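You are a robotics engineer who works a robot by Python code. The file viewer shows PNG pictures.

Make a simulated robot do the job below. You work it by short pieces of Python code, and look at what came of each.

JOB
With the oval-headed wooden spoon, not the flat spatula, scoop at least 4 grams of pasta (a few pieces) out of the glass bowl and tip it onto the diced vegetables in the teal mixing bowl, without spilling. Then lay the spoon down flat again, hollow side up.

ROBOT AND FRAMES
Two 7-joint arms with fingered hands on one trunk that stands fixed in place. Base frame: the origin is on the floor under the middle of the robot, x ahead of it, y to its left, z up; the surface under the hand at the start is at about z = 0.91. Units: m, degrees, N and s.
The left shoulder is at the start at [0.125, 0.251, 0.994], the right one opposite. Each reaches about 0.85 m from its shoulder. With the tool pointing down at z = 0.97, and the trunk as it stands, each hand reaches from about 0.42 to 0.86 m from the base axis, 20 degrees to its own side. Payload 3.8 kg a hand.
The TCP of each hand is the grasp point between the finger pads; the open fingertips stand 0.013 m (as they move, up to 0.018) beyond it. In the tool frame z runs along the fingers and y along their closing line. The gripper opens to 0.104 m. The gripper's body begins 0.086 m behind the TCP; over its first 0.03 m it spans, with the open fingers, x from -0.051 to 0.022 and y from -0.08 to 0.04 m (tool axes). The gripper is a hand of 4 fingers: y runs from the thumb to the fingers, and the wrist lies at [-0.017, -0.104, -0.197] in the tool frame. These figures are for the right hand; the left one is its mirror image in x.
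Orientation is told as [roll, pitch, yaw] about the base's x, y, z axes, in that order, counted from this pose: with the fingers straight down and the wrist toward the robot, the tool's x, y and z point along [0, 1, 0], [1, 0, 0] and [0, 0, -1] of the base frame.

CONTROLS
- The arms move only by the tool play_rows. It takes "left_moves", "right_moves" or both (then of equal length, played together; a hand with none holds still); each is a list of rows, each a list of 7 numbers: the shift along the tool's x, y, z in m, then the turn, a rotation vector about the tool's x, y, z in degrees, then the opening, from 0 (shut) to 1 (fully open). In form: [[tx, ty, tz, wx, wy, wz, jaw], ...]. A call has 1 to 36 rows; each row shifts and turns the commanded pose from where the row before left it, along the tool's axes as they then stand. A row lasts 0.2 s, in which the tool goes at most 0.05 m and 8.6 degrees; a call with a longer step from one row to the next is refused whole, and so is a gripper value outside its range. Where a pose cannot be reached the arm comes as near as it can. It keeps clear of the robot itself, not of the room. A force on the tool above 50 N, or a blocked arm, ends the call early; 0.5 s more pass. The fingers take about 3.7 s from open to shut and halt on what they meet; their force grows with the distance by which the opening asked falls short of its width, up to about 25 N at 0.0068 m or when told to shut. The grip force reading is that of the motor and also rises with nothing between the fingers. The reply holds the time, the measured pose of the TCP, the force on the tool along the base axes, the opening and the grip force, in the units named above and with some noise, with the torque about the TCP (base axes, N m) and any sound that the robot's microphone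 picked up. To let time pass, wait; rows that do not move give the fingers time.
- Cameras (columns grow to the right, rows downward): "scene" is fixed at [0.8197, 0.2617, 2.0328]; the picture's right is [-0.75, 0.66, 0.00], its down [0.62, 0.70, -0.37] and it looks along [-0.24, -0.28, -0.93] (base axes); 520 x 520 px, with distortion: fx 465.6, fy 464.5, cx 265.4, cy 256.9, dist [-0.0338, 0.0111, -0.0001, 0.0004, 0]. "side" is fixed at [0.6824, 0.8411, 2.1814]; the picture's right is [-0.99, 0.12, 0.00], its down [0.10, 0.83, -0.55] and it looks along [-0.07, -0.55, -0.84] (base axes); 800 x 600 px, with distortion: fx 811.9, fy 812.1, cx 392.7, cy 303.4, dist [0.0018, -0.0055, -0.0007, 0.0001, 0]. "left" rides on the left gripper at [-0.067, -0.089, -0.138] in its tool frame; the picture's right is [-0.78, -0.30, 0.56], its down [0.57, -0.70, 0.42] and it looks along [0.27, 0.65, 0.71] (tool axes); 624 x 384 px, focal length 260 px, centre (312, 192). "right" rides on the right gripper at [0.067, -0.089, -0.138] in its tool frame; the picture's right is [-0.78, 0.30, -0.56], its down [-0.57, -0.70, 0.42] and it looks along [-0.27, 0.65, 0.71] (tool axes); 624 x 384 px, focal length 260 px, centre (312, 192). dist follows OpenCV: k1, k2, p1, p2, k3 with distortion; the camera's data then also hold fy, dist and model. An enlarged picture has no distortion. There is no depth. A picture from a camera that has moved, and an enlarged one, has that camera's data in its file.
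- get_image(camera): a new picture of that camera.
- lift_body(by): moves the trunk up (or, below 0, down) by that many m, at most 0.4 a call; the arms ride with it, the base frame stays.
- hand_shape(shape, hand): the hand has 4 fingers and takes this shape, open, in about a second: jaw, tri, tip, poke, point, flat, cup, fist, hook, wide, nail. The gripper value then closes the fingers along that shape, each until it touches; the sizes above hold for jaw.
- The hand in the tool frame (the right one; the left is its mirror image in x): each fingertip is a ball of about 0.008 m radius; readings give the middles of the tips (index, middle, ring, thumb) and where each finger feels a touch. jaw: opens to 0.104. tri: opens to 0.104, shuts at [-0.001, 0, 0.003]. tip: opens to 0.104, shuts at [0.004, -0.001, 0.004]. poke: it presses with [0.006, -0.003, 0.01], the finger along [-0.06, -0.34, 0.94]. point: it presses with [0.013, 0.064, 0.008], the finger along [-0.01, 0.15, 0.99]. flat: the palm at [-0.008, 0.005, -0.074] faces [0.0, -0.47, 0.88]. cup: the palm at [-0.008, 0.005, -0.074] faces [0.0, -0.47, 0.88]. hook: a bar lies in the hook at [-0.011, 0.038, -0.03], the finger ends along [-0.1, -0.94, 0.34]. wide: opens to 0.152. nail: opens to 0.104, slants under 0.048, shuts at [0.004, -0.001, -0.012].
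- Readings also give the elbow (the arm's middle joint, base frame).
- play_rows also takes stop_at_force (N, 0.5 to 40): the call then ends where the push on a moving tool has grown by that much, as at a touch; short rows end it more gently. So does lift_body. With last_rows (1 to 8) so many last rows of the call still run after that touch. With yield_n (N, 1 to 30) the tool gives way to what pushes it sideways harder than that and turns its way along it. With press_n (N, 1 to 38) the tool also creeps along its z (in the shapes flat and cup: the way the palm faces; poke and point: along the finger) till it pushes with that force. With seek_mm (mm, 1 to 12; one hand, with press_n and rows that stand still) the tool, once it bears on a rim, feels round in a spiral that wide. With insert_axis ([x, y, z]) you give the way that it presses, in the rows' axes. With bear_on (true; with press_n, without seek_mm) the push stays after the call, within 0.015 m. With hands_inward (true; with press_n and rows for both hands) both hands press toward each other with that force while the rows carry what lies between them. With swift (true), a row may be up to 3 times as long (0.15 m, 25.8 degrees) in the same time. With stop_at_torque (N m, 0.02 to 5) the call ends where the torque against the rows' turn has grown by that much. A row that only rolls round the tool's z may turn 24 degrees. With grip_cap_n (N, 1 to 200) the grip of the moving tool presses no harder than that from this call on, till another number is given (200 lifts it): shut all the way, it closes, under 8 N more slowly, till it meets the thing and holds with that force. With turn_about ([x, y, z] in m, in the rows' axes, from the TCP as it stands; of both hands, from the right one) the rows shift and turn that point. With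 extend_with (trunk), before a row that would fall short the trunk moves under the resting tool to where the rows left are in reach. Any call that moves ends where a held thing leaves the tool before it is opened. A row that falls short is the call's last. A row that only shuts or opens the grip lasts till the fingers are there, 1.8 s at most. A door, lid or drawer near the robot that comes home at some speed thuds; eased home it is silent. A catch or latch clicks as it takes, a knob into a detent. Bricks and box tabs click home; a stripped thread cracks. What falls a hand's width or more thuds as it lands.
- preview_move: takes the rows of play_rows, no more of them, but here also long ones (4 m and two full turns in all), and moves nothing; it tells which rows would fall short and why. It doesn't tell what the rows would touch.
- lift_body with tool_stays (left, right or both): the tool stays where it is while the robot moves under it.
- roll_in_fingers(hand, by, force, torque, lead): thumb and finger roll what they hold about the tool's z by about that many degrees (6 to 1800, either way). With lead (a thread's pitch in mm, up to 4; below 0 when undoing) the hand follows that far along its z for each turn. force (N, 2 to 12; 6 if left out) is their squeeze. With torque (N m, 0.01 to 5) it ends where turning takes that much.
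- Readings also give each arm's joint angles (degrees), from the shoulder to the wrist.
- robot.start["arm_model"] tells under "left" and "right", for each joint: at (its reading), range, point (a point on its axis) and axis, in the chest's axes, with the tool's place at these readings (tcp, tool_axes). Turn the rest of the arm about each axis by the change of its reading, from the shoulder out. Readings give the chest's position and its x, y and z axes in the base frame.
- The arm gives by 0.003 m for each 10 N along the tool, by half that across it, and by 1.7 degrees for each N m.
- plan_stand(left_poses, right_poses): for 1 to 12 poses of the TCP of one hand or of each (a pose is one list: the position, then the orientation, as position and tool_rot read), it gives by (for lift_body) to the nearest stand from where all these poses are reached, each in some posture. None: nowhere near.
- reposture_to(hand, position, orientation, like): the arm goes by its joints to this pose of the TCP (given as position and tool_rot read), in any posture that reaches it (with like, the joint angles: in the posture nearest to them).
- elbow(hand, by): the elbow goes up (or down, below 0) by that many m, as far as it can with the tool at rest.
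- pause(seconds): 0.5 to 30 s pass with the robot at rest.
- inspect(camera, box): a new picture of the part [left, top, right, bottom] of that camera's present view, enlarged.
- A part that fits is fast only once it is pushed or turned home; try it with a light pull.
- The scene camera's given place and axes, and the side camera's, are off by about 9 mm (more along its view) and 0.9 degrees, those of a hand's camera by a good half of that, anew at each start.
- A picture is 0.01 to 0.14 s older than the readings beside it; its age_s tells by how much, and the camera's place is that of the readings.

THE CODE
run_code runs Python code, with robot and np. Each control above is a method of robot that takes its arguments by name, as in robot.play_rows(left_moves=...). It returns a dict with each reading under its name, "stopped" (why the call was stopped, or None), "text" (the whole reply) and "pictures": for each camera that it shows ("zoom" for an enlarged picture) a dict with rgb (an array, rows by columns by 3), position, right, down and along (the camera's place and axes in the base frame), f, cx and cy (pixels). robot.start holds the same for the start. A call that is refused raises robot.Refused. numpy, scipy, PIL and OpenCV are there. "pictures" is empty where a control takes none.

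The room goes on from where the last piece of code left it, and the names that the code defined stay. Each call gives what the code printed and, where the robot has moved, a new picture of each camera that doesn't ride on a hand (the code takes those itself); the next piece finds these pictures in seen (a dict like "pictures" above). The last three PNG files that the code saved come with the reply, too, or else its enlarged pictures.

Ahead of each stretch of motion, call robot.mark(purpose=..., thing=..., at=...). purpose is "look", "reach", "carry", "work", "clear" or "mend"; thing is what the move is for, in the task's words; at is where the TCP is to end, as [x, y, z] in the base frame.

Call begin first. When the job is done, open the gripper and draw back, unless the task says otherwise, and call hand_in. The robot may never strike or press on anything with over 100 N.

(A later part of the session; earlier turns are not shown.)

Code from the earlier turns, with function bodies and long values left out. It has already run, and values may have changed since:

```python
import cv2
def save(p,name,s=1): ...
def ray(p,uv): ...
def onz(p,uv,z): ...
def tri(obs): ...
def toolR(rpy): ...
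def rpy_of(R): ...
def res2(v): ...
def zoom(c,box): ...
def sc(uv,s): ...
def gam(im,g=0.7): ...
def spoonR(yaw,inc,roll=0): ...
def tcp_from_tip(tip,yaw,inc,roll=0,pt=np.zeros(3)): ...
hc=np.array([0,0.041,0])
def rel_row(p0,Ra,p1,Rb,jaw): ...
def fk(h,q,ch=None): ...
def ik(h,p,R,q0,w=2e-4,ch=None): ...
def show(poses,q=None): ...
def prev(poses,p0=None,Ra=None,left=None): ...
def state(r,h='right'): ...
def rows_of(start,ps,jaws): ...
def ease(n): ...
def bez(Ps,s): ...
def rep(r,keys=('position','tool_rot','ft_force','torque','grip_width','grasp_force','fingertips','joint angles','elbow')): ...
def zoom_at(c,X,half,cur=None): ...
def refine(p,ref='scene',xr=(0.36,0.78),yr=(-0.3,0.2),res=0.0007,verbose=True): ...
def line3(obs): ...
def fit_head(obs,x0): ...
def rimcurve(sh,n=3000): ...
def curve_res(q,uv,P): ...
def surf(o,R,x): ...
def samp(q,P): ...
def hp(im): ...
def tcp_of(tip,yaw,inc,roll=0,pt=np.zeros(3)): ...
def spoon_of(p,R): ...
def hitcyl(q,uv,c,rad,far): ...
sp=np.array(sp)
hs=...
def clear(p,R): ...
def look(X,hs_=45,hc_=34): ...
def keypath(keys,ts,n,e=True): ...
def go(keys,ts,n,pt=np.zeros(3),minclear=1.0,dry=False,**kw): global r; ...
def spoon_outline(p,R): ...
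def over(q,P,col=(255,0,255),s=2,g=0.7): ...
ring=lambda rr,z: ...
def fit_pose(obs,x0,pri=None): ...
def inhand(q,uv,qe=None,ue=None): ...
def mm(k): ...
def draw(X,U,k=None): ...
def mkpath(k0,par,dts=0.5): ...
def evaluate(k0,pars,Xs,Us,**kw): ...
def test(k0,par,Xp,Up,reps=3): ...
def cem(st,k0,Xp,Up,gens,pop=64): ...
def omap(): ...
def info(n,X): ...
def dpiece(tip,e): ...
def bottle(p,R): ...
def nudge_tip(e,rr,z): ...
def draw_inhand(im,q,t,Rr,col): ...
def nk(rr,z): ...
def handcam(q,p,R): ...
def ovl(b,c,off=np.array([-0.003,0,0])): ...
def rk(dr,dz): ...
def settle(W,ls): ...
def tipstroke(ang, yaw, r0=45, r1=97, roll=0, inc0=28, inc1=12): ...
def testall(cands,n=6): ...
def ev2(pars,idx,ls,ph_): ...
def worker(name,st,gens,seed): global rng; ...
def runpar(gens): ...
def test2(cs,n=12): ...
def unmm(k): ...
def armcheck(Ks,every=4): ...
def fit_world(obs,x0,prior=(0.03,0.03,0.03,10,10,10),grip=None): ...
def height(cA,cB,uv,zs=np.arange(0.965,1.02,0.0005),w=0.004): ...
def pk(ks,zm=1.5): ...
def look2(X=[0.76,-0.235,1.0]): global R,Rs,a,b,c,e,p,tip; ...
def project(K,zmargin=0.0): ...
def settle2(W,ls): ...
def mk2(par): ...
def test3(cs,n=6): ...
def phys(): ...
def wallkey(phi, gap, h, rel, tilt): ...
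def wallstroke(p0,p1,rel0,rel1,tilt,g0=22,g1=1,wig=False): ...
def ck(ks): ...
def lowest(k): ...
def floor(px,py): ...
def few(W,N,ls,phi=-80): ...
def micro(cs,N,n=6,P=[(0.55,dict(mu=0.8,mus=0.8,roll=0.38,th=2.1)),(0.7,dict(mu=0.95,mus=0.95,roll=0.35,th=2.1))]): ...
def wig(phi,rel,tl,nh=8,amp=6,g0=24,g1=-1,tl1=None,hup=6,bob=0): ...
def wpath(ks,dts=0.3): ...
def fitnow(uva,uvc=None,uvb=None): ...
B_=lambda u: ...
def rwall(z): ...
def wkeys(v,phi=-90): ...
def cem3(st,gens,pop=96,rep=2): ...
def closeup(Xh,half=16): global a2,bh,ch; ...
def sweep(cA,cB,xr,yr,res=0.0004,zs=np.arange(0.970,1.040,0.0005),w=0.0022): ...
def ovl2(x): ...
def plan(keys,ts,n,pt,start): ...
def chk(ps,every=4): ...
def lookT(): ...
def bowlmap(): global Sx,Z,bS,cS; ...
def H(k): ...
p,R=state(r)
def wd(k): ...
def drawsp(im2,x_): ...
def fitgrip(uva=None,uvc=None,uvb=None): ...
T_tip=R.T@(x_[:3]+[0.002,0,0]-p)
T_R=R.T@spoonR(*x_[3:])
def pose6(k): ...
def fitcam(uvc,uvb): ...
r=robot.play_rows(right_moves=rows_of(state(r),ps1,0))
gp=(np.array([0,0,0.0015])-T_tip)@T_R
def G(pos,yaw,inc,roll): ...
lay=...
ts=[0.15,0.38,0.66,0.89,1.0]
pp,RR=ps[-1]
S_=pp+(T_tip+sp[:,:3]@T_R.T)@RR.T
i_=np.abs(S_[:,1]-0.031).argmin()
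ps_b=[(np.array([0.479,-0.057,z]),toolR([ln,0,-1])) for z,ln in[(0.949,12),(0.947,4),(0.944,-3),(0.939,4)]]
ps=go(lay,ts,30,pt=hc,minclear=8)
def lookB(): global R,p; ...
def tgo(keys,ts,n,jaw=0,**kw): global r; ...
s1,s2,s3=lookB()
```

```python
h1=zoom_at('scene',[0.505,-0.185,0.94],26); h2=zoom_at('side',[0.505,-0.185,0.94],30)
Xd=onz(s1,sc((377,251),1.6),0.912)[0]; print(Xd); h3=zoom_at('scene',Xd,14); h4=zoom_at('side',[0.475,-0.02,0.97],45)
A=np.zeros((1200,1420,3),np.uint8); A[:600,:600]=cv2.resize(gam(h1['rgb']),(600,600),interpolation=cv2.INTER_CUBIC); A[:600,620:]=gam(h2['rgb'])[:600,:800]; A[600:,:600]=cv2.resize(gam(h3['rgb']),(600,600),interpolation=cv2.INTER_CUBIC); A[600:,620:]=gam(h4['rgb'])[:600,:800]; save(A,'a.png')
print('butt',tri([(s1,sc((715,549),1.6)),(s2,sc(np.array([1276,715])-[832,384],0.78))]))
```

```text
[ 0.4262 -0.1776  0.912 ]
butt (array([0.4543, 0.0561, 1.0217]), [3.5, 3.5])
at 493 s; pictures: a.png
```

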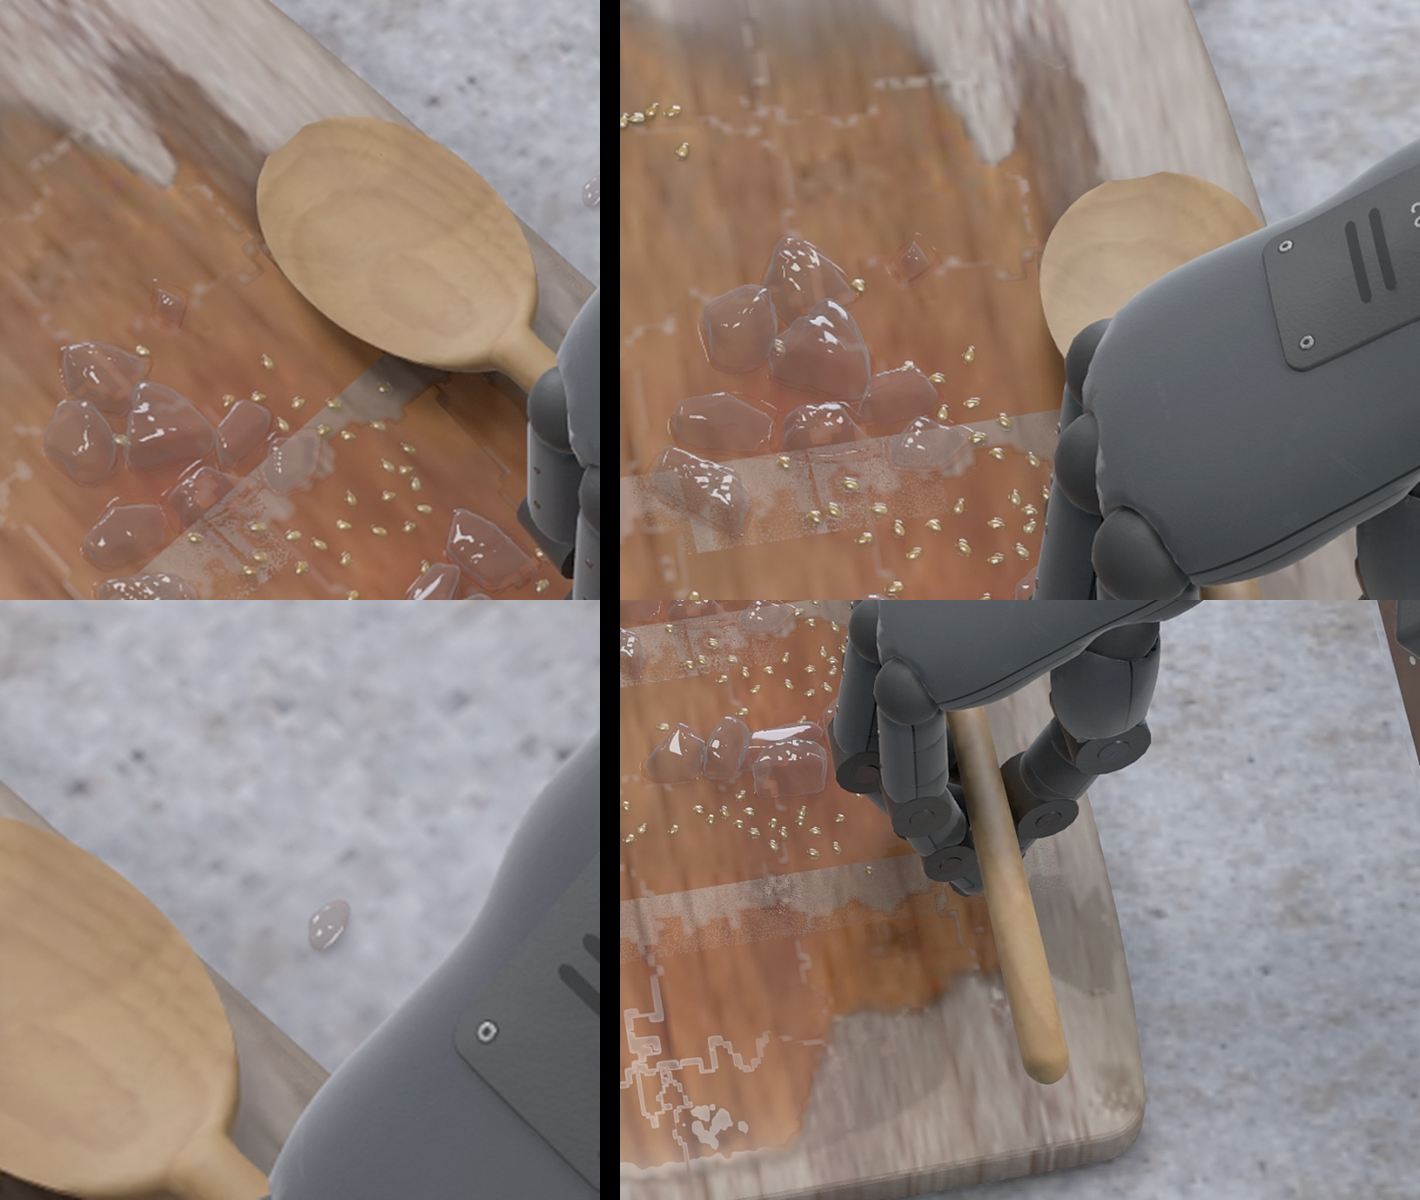

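```python
print(r['text'])
lookB()
```

```text
clock: 492.7
left_position: [0.4832, 0.464, 1.1673]
left_tool_rot: [0.0, 0.1, 0.0]
left_ft_force: [0.0, -0.6, -0.5]
left_torque: [0.0, 0.01, 0.01]
left_grip_width: 0.1036
left_grasp_force: 0.1
left_shape: jaw
left_fingertips: [[-0.0115, 0.0588, 0.003], [0.0106, 0.0601, 0.0047], [0.0344, 0.06, 0.0003], [0.0002, -0.0594, 0.0013]]
left_joint angles: [149.8, 65.6, -71.4, 82.8, 89.6, -114.4, 17.5]
left_elbow: [0.2343, 0.5331, 1.1085]
right_position: [0.4776, -0.0568, 0.95]
right_tool_rot: [4.6, -1.1, -0.8]
right_ft_force: [0.6, -1.0, -0.8]
right_torque: [0.01, -0.03, 0.05]
right_grip_width: 0.0021
right_grasp_force: 20.4
right_shape: jaw
right_fingertips: [[0.0071, 0.006, 0.0025], [-0.0119, 0.0049, 0.0026], [-0.03, 0.0042, -0.0018], [0.0002, -0.0028, -0.0001]]
right_joint angles: [152.0, 29.1, -103.2, 127.9, 88.5, -75.3, 101.8]
right_elbow: [0.3382, -0.382, 1.2002]
right joints allow a turn about the tool's z of: [120.0, -240.0]
trunk travel left (down, up): [-0.149, 0.607]
chest position: [0.1109, 0.0008, 0.9957]
chest axes: [[0.9581, -0.0003, -0.2863], [0.0, 1.0, -0.0011], [0.2863, 0.001, 0.9581]]
at 493 s; pictures: a.png
```

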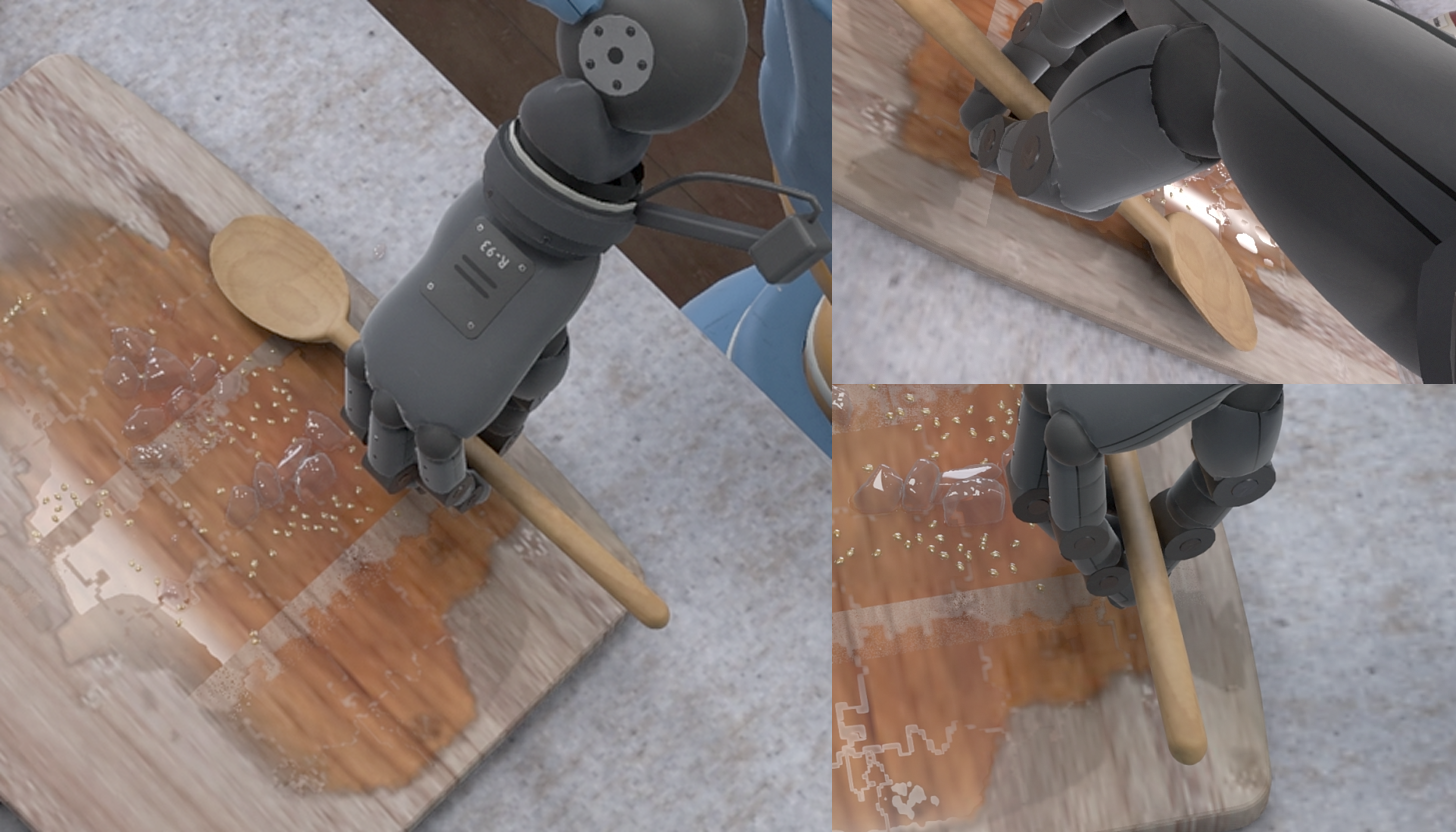

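```python
robot.mark(purpose='carry',thing='wooden spoon',at=[0.4785,-0.056,0.945])
tgo([(0.4785,-0.056,0.945,15,-0.5,-0.5)],[1],8,jaw=0,stop_at_force=4)
s=lookB()
```

```text
rows 8 max step 0.0008 m 1.61 deg
every row is in reach
stopped None clock 495.0
clock: 495.0
right_position: [0.4785, -0.0558, 0.9455]
right_tool_rot: [15.3, -0.4, -0.5]
right_ft_force: [-0.4, -0.7, -0.7]
right_torque: [-0.01, -0.02, -0.01]
right_grip_width: 0.0
right_grasp_force: 20.1
right_shape: jaw
right_fingertips: [[0.0064, 0.0052, 0.0036], [-0.0111, 0.0036, 0.0023], [-0.0295, -0.0013, -0.0015], [-0.001, -0.0035, 0.0012]]
right_touch: [[0.0104, 0.009, -0.0193], -, -, [-0.0003, -0.0032, -0.0205]]
right_joint angles: [148.3, 36.3, -102.4, 132.1, 83.5, -68.7, 106.1]
right_elbow: [0.336, -0.4206, 1.1723]
right joints allow a turn about the tool's z of: [130.0, -250.0]
trunk travel left (down, up): [-0.149, 0.607]
chest position: [0.1108, 0.0006, 0.9957]
at 495 s; pictures: scene, side, a.png
```

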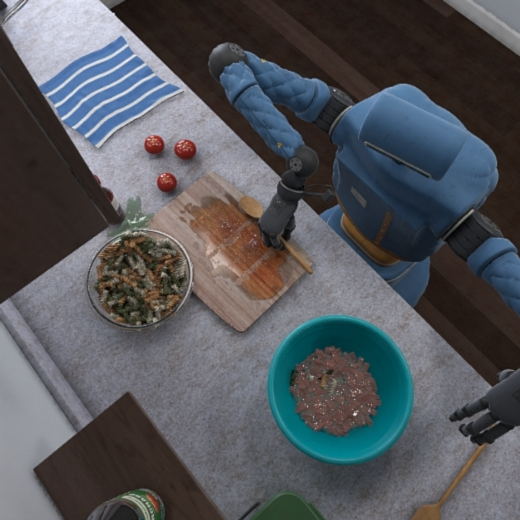

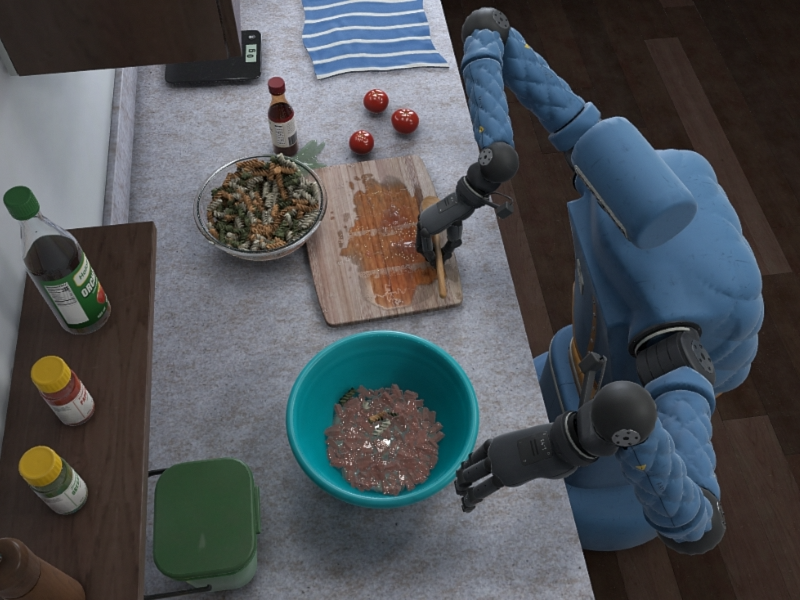

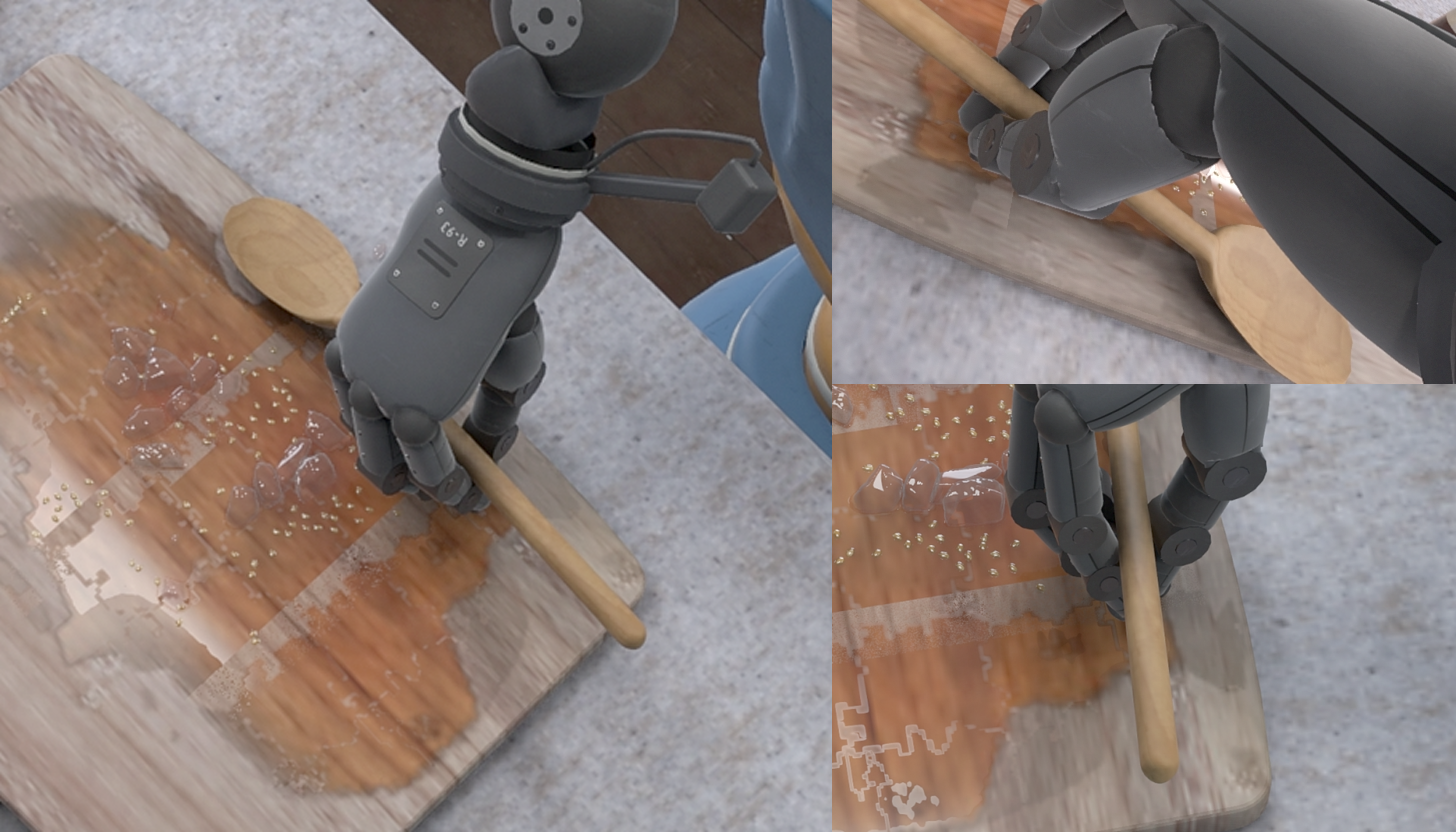

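```python
s1,s2,s3=s
k=520/832
def u1(x,y): return np.array([[x*k,y*k]])
def u2(x,y): return np.array([[(x-832)*800/624,(y-384)*602/468]])
def u3(x,y): return np.array([[x-832,y]])
print('handle end',tri([(s1,u1(633,636)),(s2,u2(1157,768))]))
print('neck',tri([(s1,u1(350,314)),(s3,u3(1212,250))]))
for z in (0.93,0.935,0.94,0.945,0.95):
    print(z,'tip',onz(s1,u1(233,205),z).round(4),'mid',onz(s1,u1(291,260),z).round(4),'hand mid',onz(s3,u3(1283,307),z).round(4))
print('board edge',[onz(s1,u1(*a),0.926).round(4) for a in [(80,58),(180,135),(250,197),(545,455),(640,560)]])
zz=robot.get_image(camera='right')['pictures']['right']
z4=zoom('right',[330,200,624,384]); save(gam(z4['rgb']),'b.png')
```

```text
handle end (array([0.4929, 0.0553, 0.9945]), [0.6, 0.6])
neck (array([ 0.4686, -0.148 ,  0.9489]), [0.8, 0.8])
0.93 tip [[ 0.4671 -0.2316  0.93  ]] mid [[ 0.4653 -0.1926  0.93  ]] hand mid [[ 0.4686 -0.1984  0.93  ]]
0.935 tip [[ 0.4687 -0.2294  0.935 ]] mid [[ 0.467  -0.1905  0.935 ]] hand mid [[ 0.4661 -0.1932  0.935 ]]
0.94 tip [[ 0.4704 -0.2272  0.94  ]] mid [[ 0.4686 -0.1885  0.94  ]] hand mid [[ 0.4636 -0.1879  0.94  ]]
0.945 tip [[ 0.472 -0.225  0.945]] mid [[ 0.4702 -0.1865  0.945 ]] hand mid [[ 0.4612 -0.1827  0.945 ]]
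0.95 tip [[ 0.4736 -0.2227  0.95  ]] mid [[ 0.4718 -0.1844  0.95  ]] hand mid [[ 0.4587 -0.1775  0.95  ]]
board edge [array([[ 0.47  , -0.3407,  0.926 ]]), array([[ 0.4608, -0.2779,  0.926 ]]), array([[ 0.4572, -0.2315,  0.926 ]]), array([[ 0.4416, -0.0462,  0.926 ]]), array([[0.4439, 0.0181, 0.926 ]])]
at 495 s; pictures: b.png
```

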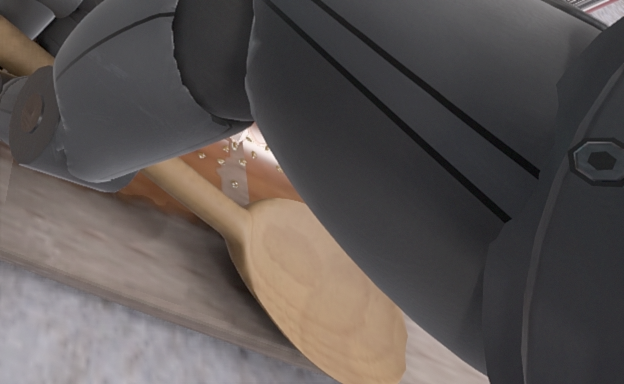

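```python
from scipy.optimize import least_squares
from scipy.spatial.transform import Rotation as Ro
A1=np.array([(223,222),(233,203),(255,197),(280,201),(310,217),(338,243),(355,270),(310,321),(280,306),(255,283),(235,255),(225,235)])*k
A2=np.array([(250,208),(275,199),(300,202),(405,320),(408,345),(403,372),(365,383),(330,355),(295,320),(268,280),(253,245),(250,220)],float)
def res(v):
    c=v[:3]; Rm=Ro.from_euler('yxz',v[3:6],degrees=True).as_matrix(); out=[]
    for pc,A in ((s1,A1),(z4,A2)):
        d=ray(pc,A); n=Rm[:,2]; t=((c-pc['position'])@n)/(d@n); X=(pc['position']+d*t[:,None]-c)@Rm
        out+=list((np.hypot(X[:,0]/v[6],X[:,1]/v[7])-1)*30)
    out+=[(v[4]-10)*0.1,(v[5]+6)*0.1]
    return out
for r0 in (-25,0,20):
    o=least_squares(res,[0.466,-0.19,0.94,r0,10,-6,0.024,0.04]); print(o.x.round(4),round(o.cost,2))
za=zoom_at('scene',[0.468,-0.18,0.94],44); zb=zoom_at('side',[0.468,-0.17,0.94],50)
save(np.hstack([cv2.resize(gam(za['rgb']),(700,700),interpolation=cv2.INTER_CUBIC),cv2.resize(gam(zb['rgb']),(933,700),interpolation=cv2.INTER_CUBIC)]),'b.png')
```

```text
[ 0.4676 -0.1909  0.9398 -4.0268 14.0469 -6.4528  0.0221  0.043 ] 13.09
[ 0.4676 -0.1909  0.9398 -4.0268 14.0469 -6.4528  0.0221  0.043 ] 13.09
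[ 0.4676 -0.1909  0.9398 -4.0268 14.0469 -6.4528  0.0221  0.043 ] 13.09
at 495 s; pictures: b.png
```

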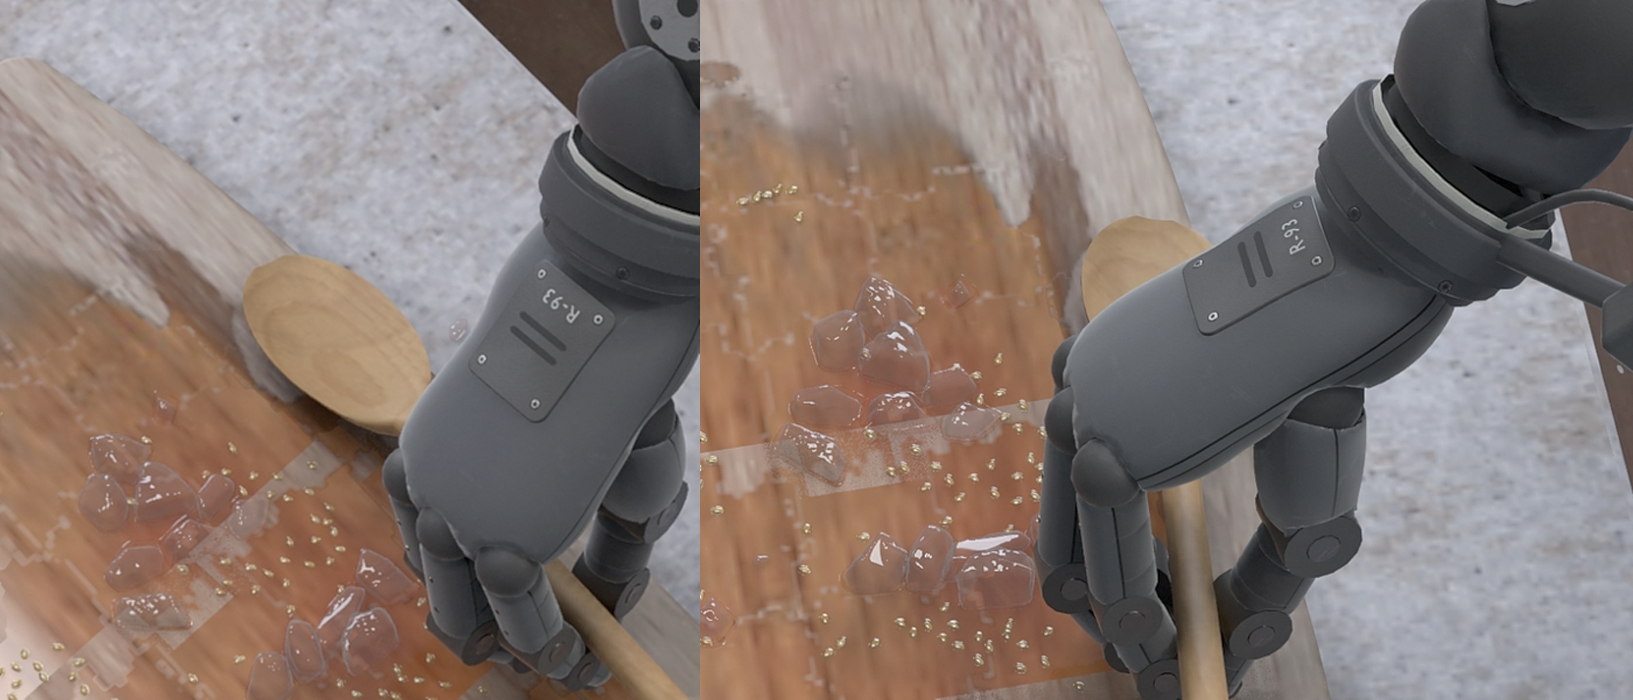

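```python
robot.mark(purpose='carry',thing='wooden spoon',at=[0.483,-0.050,0.9448])
tgo([(0.483,-0.050,0.9448,15,-0.5,6)],[1],7,jaw=0,stop_at_force=4)
s=lookB()
```

```text
rows 7 max step 0.0013 m 1.16 deg
every row is in reach
stopped None clock 496.9
clock: 496.9
right_position: [0.4823, -0.05, 0.9454]
right_tool_rot: [14.9, -0.5, 5.7]
right_ft_force: [-0.1, -0.2, -0.2]
right_torque: [0.0, 0.03, -0.03]
right_grip_width: 0.0
right_grasp_force: 20.0
right_shape: jaw
right_fingertips: [[0.0064, 0.0052, 0.0036], [-0.0111, 0.0036, 0.0023], [-0.0289, -0.0009, -0.0011], [-0.001, -0.0035, 0.0012]]
right_touch: [[0.0091, 0.0086, -0.019], -, -, [-0.0006, -0.0023, -0.0192]]
right_joint angles: [146.3, 37.2, -101.8, 130.4, 83.6, -65.6, 98.2]
right_elbow: [0.3372, -0.4214, 1.1657]
right joints allow a turn about the tool's z of: [130.0, -240.0]
trunk travel left (down, up): [-0.149, 0.607]
chest position: [0.1108, 0.0007, 0.9957]
at 497 s; pictures: scene, side, a.png
```

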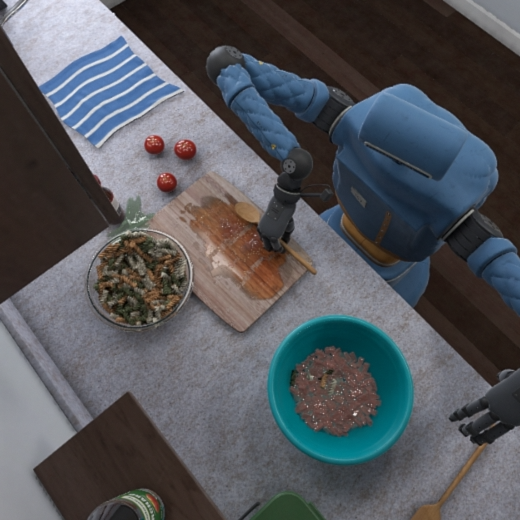

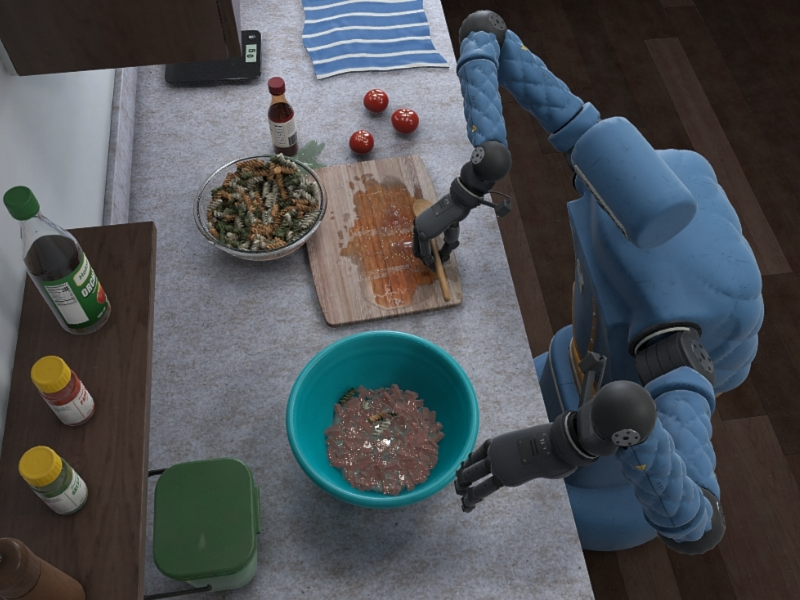

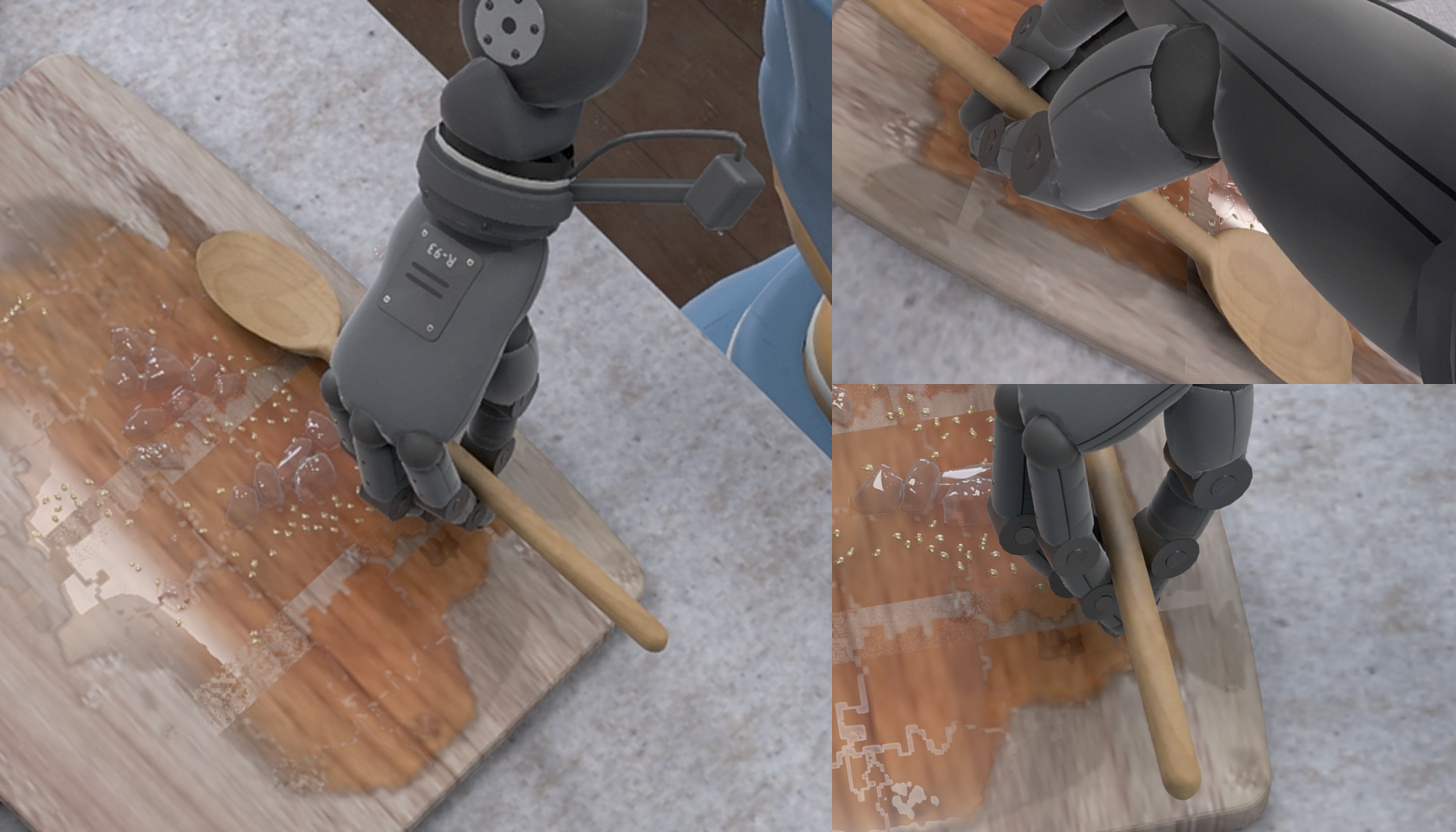

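```python
robot.mark(purpose='clear',thing='wooden spoon',at=[0.4823,-0.050,0.9454])
r=robot.play_rows(right_moves=[[0,0,0,0,0,0,j] for j in (0.035,0.07,0.105,0.14,0.175,0.21,0.245)]); rep(r)
s=lookB()
```

```text
stopped None clock 500.1
clock: 500.1
right_position: [0.4822, -0.0501, 0.9454]
right_tool_rot: [14.9, -0.5, 5.7]
right_ft_force: [0.3, 0.2, 0.1]
right_mean force: [0.02, -0.04, -0.07]
right_torque: [0.03, -0.02, 0.0]
right_grip_width: 0.0245
right_grasp_force: 0.1
right_shape: jaw
right_fingertips: [[0.0097, 0.02, 0.0041], [-0.0111, 0.0197, 0.0043], [-0.0314, 0.0212, 0.0001], [-0.0001, -0.0214, 0.003]]
right_joint angles: [146.3, 37.2, -101.8, 130.4, 83.6, -65.6, 98.3]
right_elbow: [0.3372, -0.4214, 1.1657]
right joints allow a turn about the tool's z of: [130.0, -240.0]
trunk travel left (down, up): [-0.149, 0.607]
chest position: [0.1108, 0.0006, 0.9957]
at 500 s; pictures: scene, side, a.png
```

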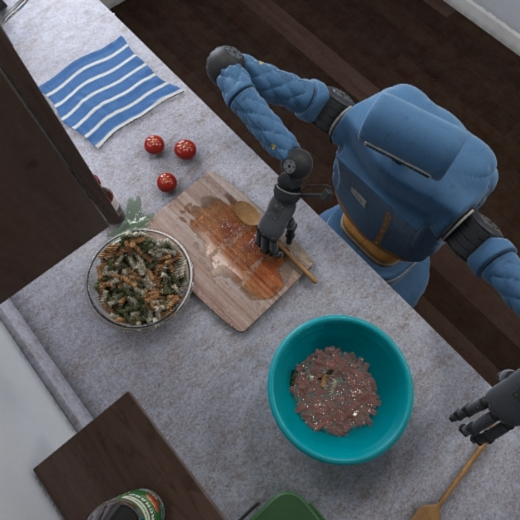

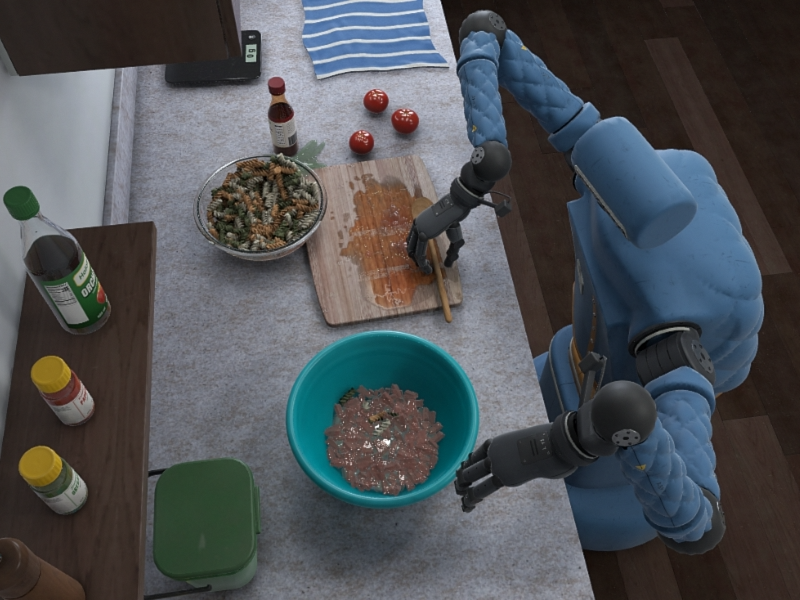

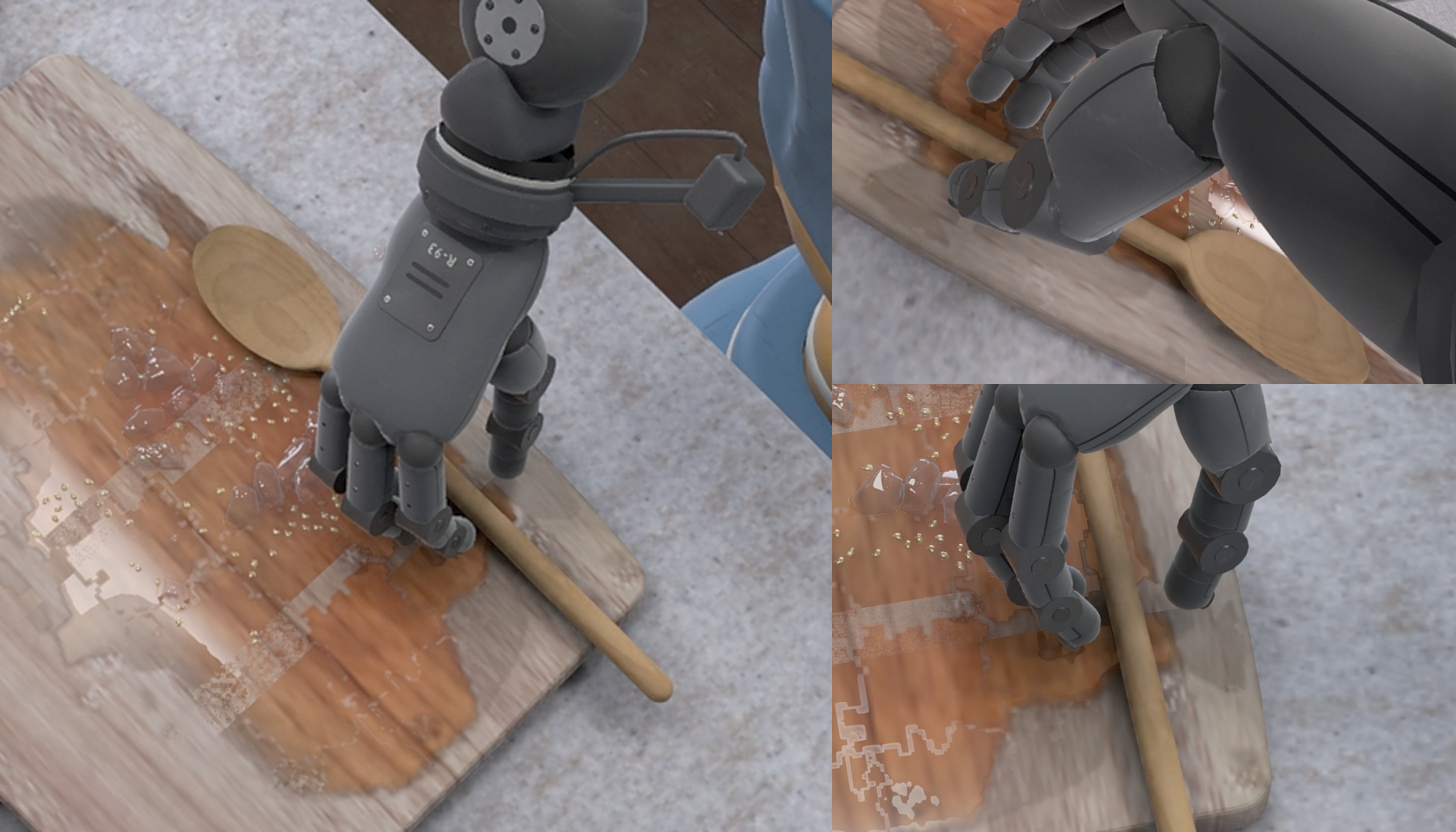

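```python
robot.mark(purpose='clear',thing='wooden spoon',at=[0.482,-0.22,1.15])
n=16
jw=list(np.clip(np.r_[[0.245]*3,np.linspace(0.3,1,n-3)],0,1))
tgo([(0.482,-0.055,0.99,12,-0.4,4.5),(0.482,-0.12,1.08,5,0,2),(0.482,-0.22,1.15,0,0,0)],[0.25,0.62,1],n,jaw=jw)
s=lookB()
```

```text
rows 16 max step 0.0261 m 1.72 deg
every row is in reach
stopped None clock 503.7
clock: 503.7
right_position: [0.4831, -0.2216, 1.1499]
right_tool_rot: [0.2, 0.1, 0.6]
right_ft_force: [-0.2, 0.8, 0.0]
right_torque: [-0.02, 0.01, 0.03]
right_grip_width: 0.0957
right_grasp_force: 0.1
right_shape: jaw
right_fingertips: [[0.0128, 0.0571, 0.0032], [-0.0113, 0.0594, 0.0042], [-0.035, 0.0599, -0.0001], [-0.0003, -0.0608, 0.0016]]
right_joint angles: [155.8, 47.1, -82.7, 102.7, 102.3, -103.5, 57.4]
right_elbow: [0.2769, -0.4678, 1.1793]
right joints allow a turn about the tool's z of: [40.0, -120.0]
trunk travel left (down, up): [-0.149, 0.607]
chest position: [0.1103, 0.0002, 0.9964]
at 504 s; pictures: scene, side, a.png
```

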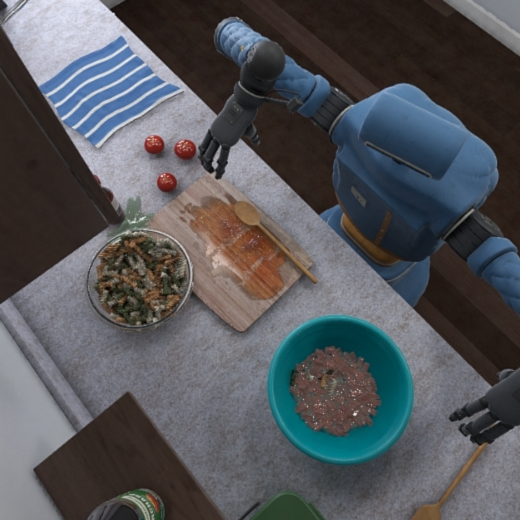

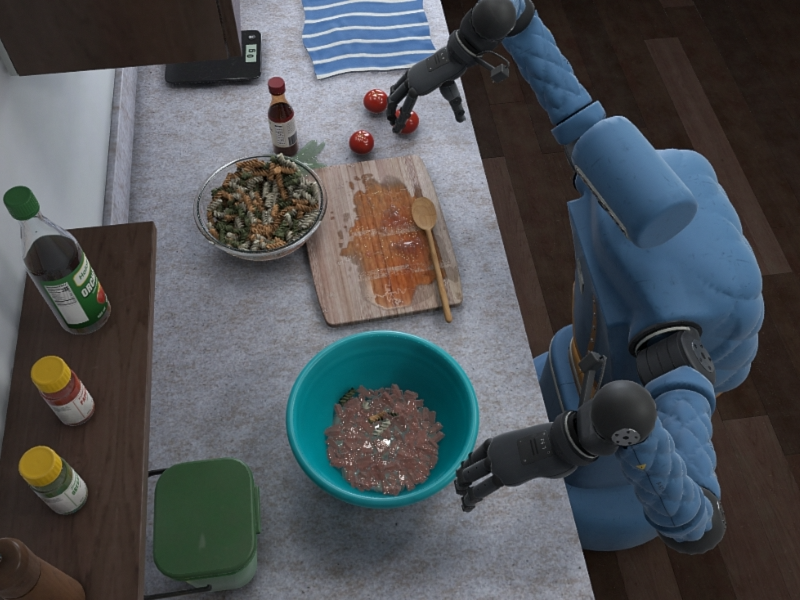

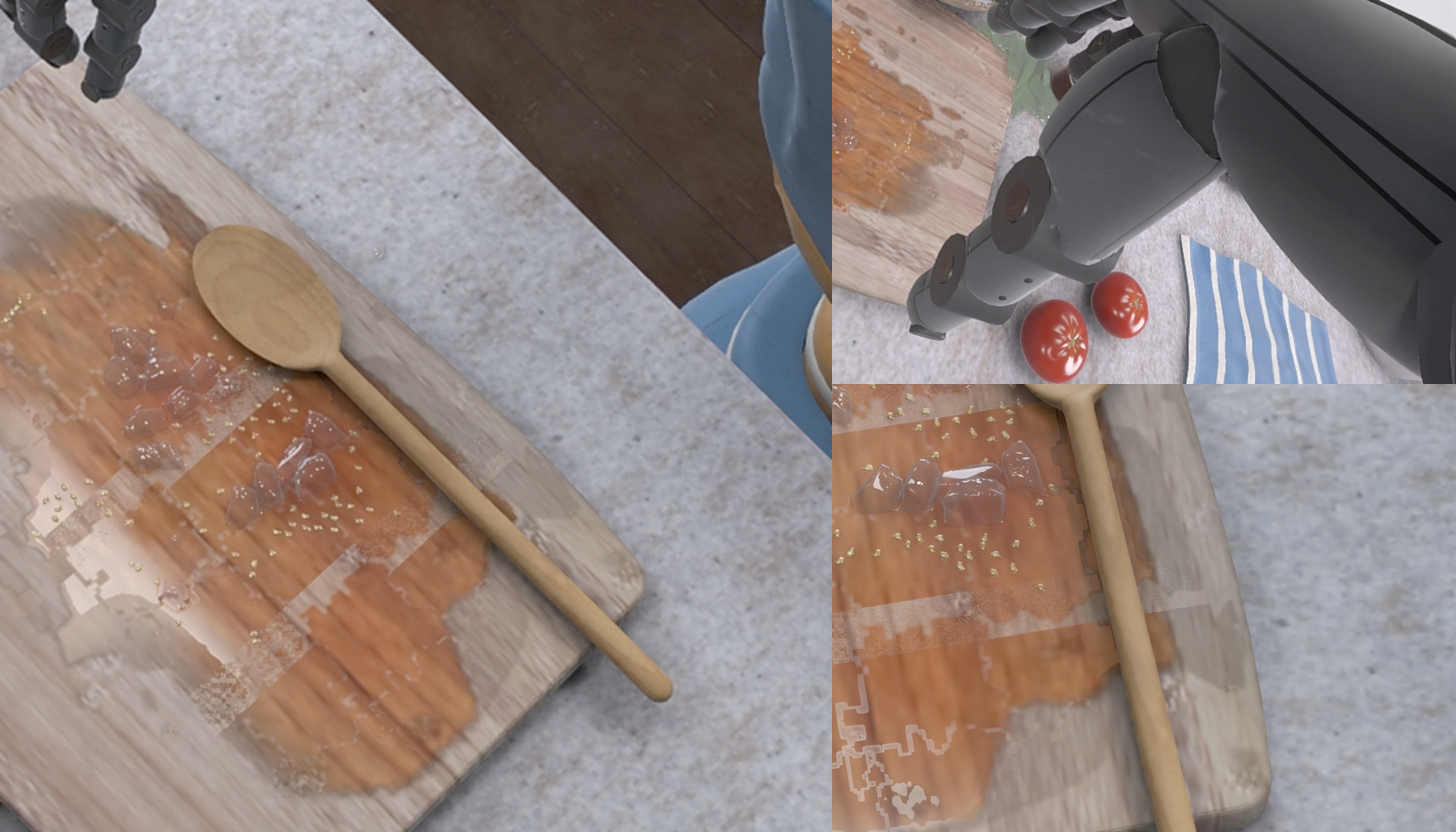

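```python
a=robot.get_image(camera='side')['pictures']['side']['rgb']; b=robot.start['pictures']['side']['rgb']
save(np.hstack([b,a]),'c.png')
t1=zoom_at('scene',[0.64,0.25,0.96],44); t2=zoom_at('side',[0.64,0.25,0.96],50)
save(np.hstack([cv2.resize(gam(t1['rgb']),(700,700),interpolation=cv2.INTER_CUBIC),cv2.resize(gam(t2['rgb']),(933,700),interpolation=cv2.INTER_CUBIC)]),'b.png')
g1=zoom_at('scene',[0.803,-0.192,0.98],75); g2=zoom_at('side',[0.65,-0.15,0.95],105)
save(np.hstack([cv2.resize(gam(g1['rgb']),(700,700),interpolation=cv2.INTER_CUBIC),cv2.resize(gam(g2['rgb']),(933,700),interpolation=cv2.INTER_CUBIC)]),'a.png')
```

```text
at 504 s; pictures: c.png, b.png, a.png
```

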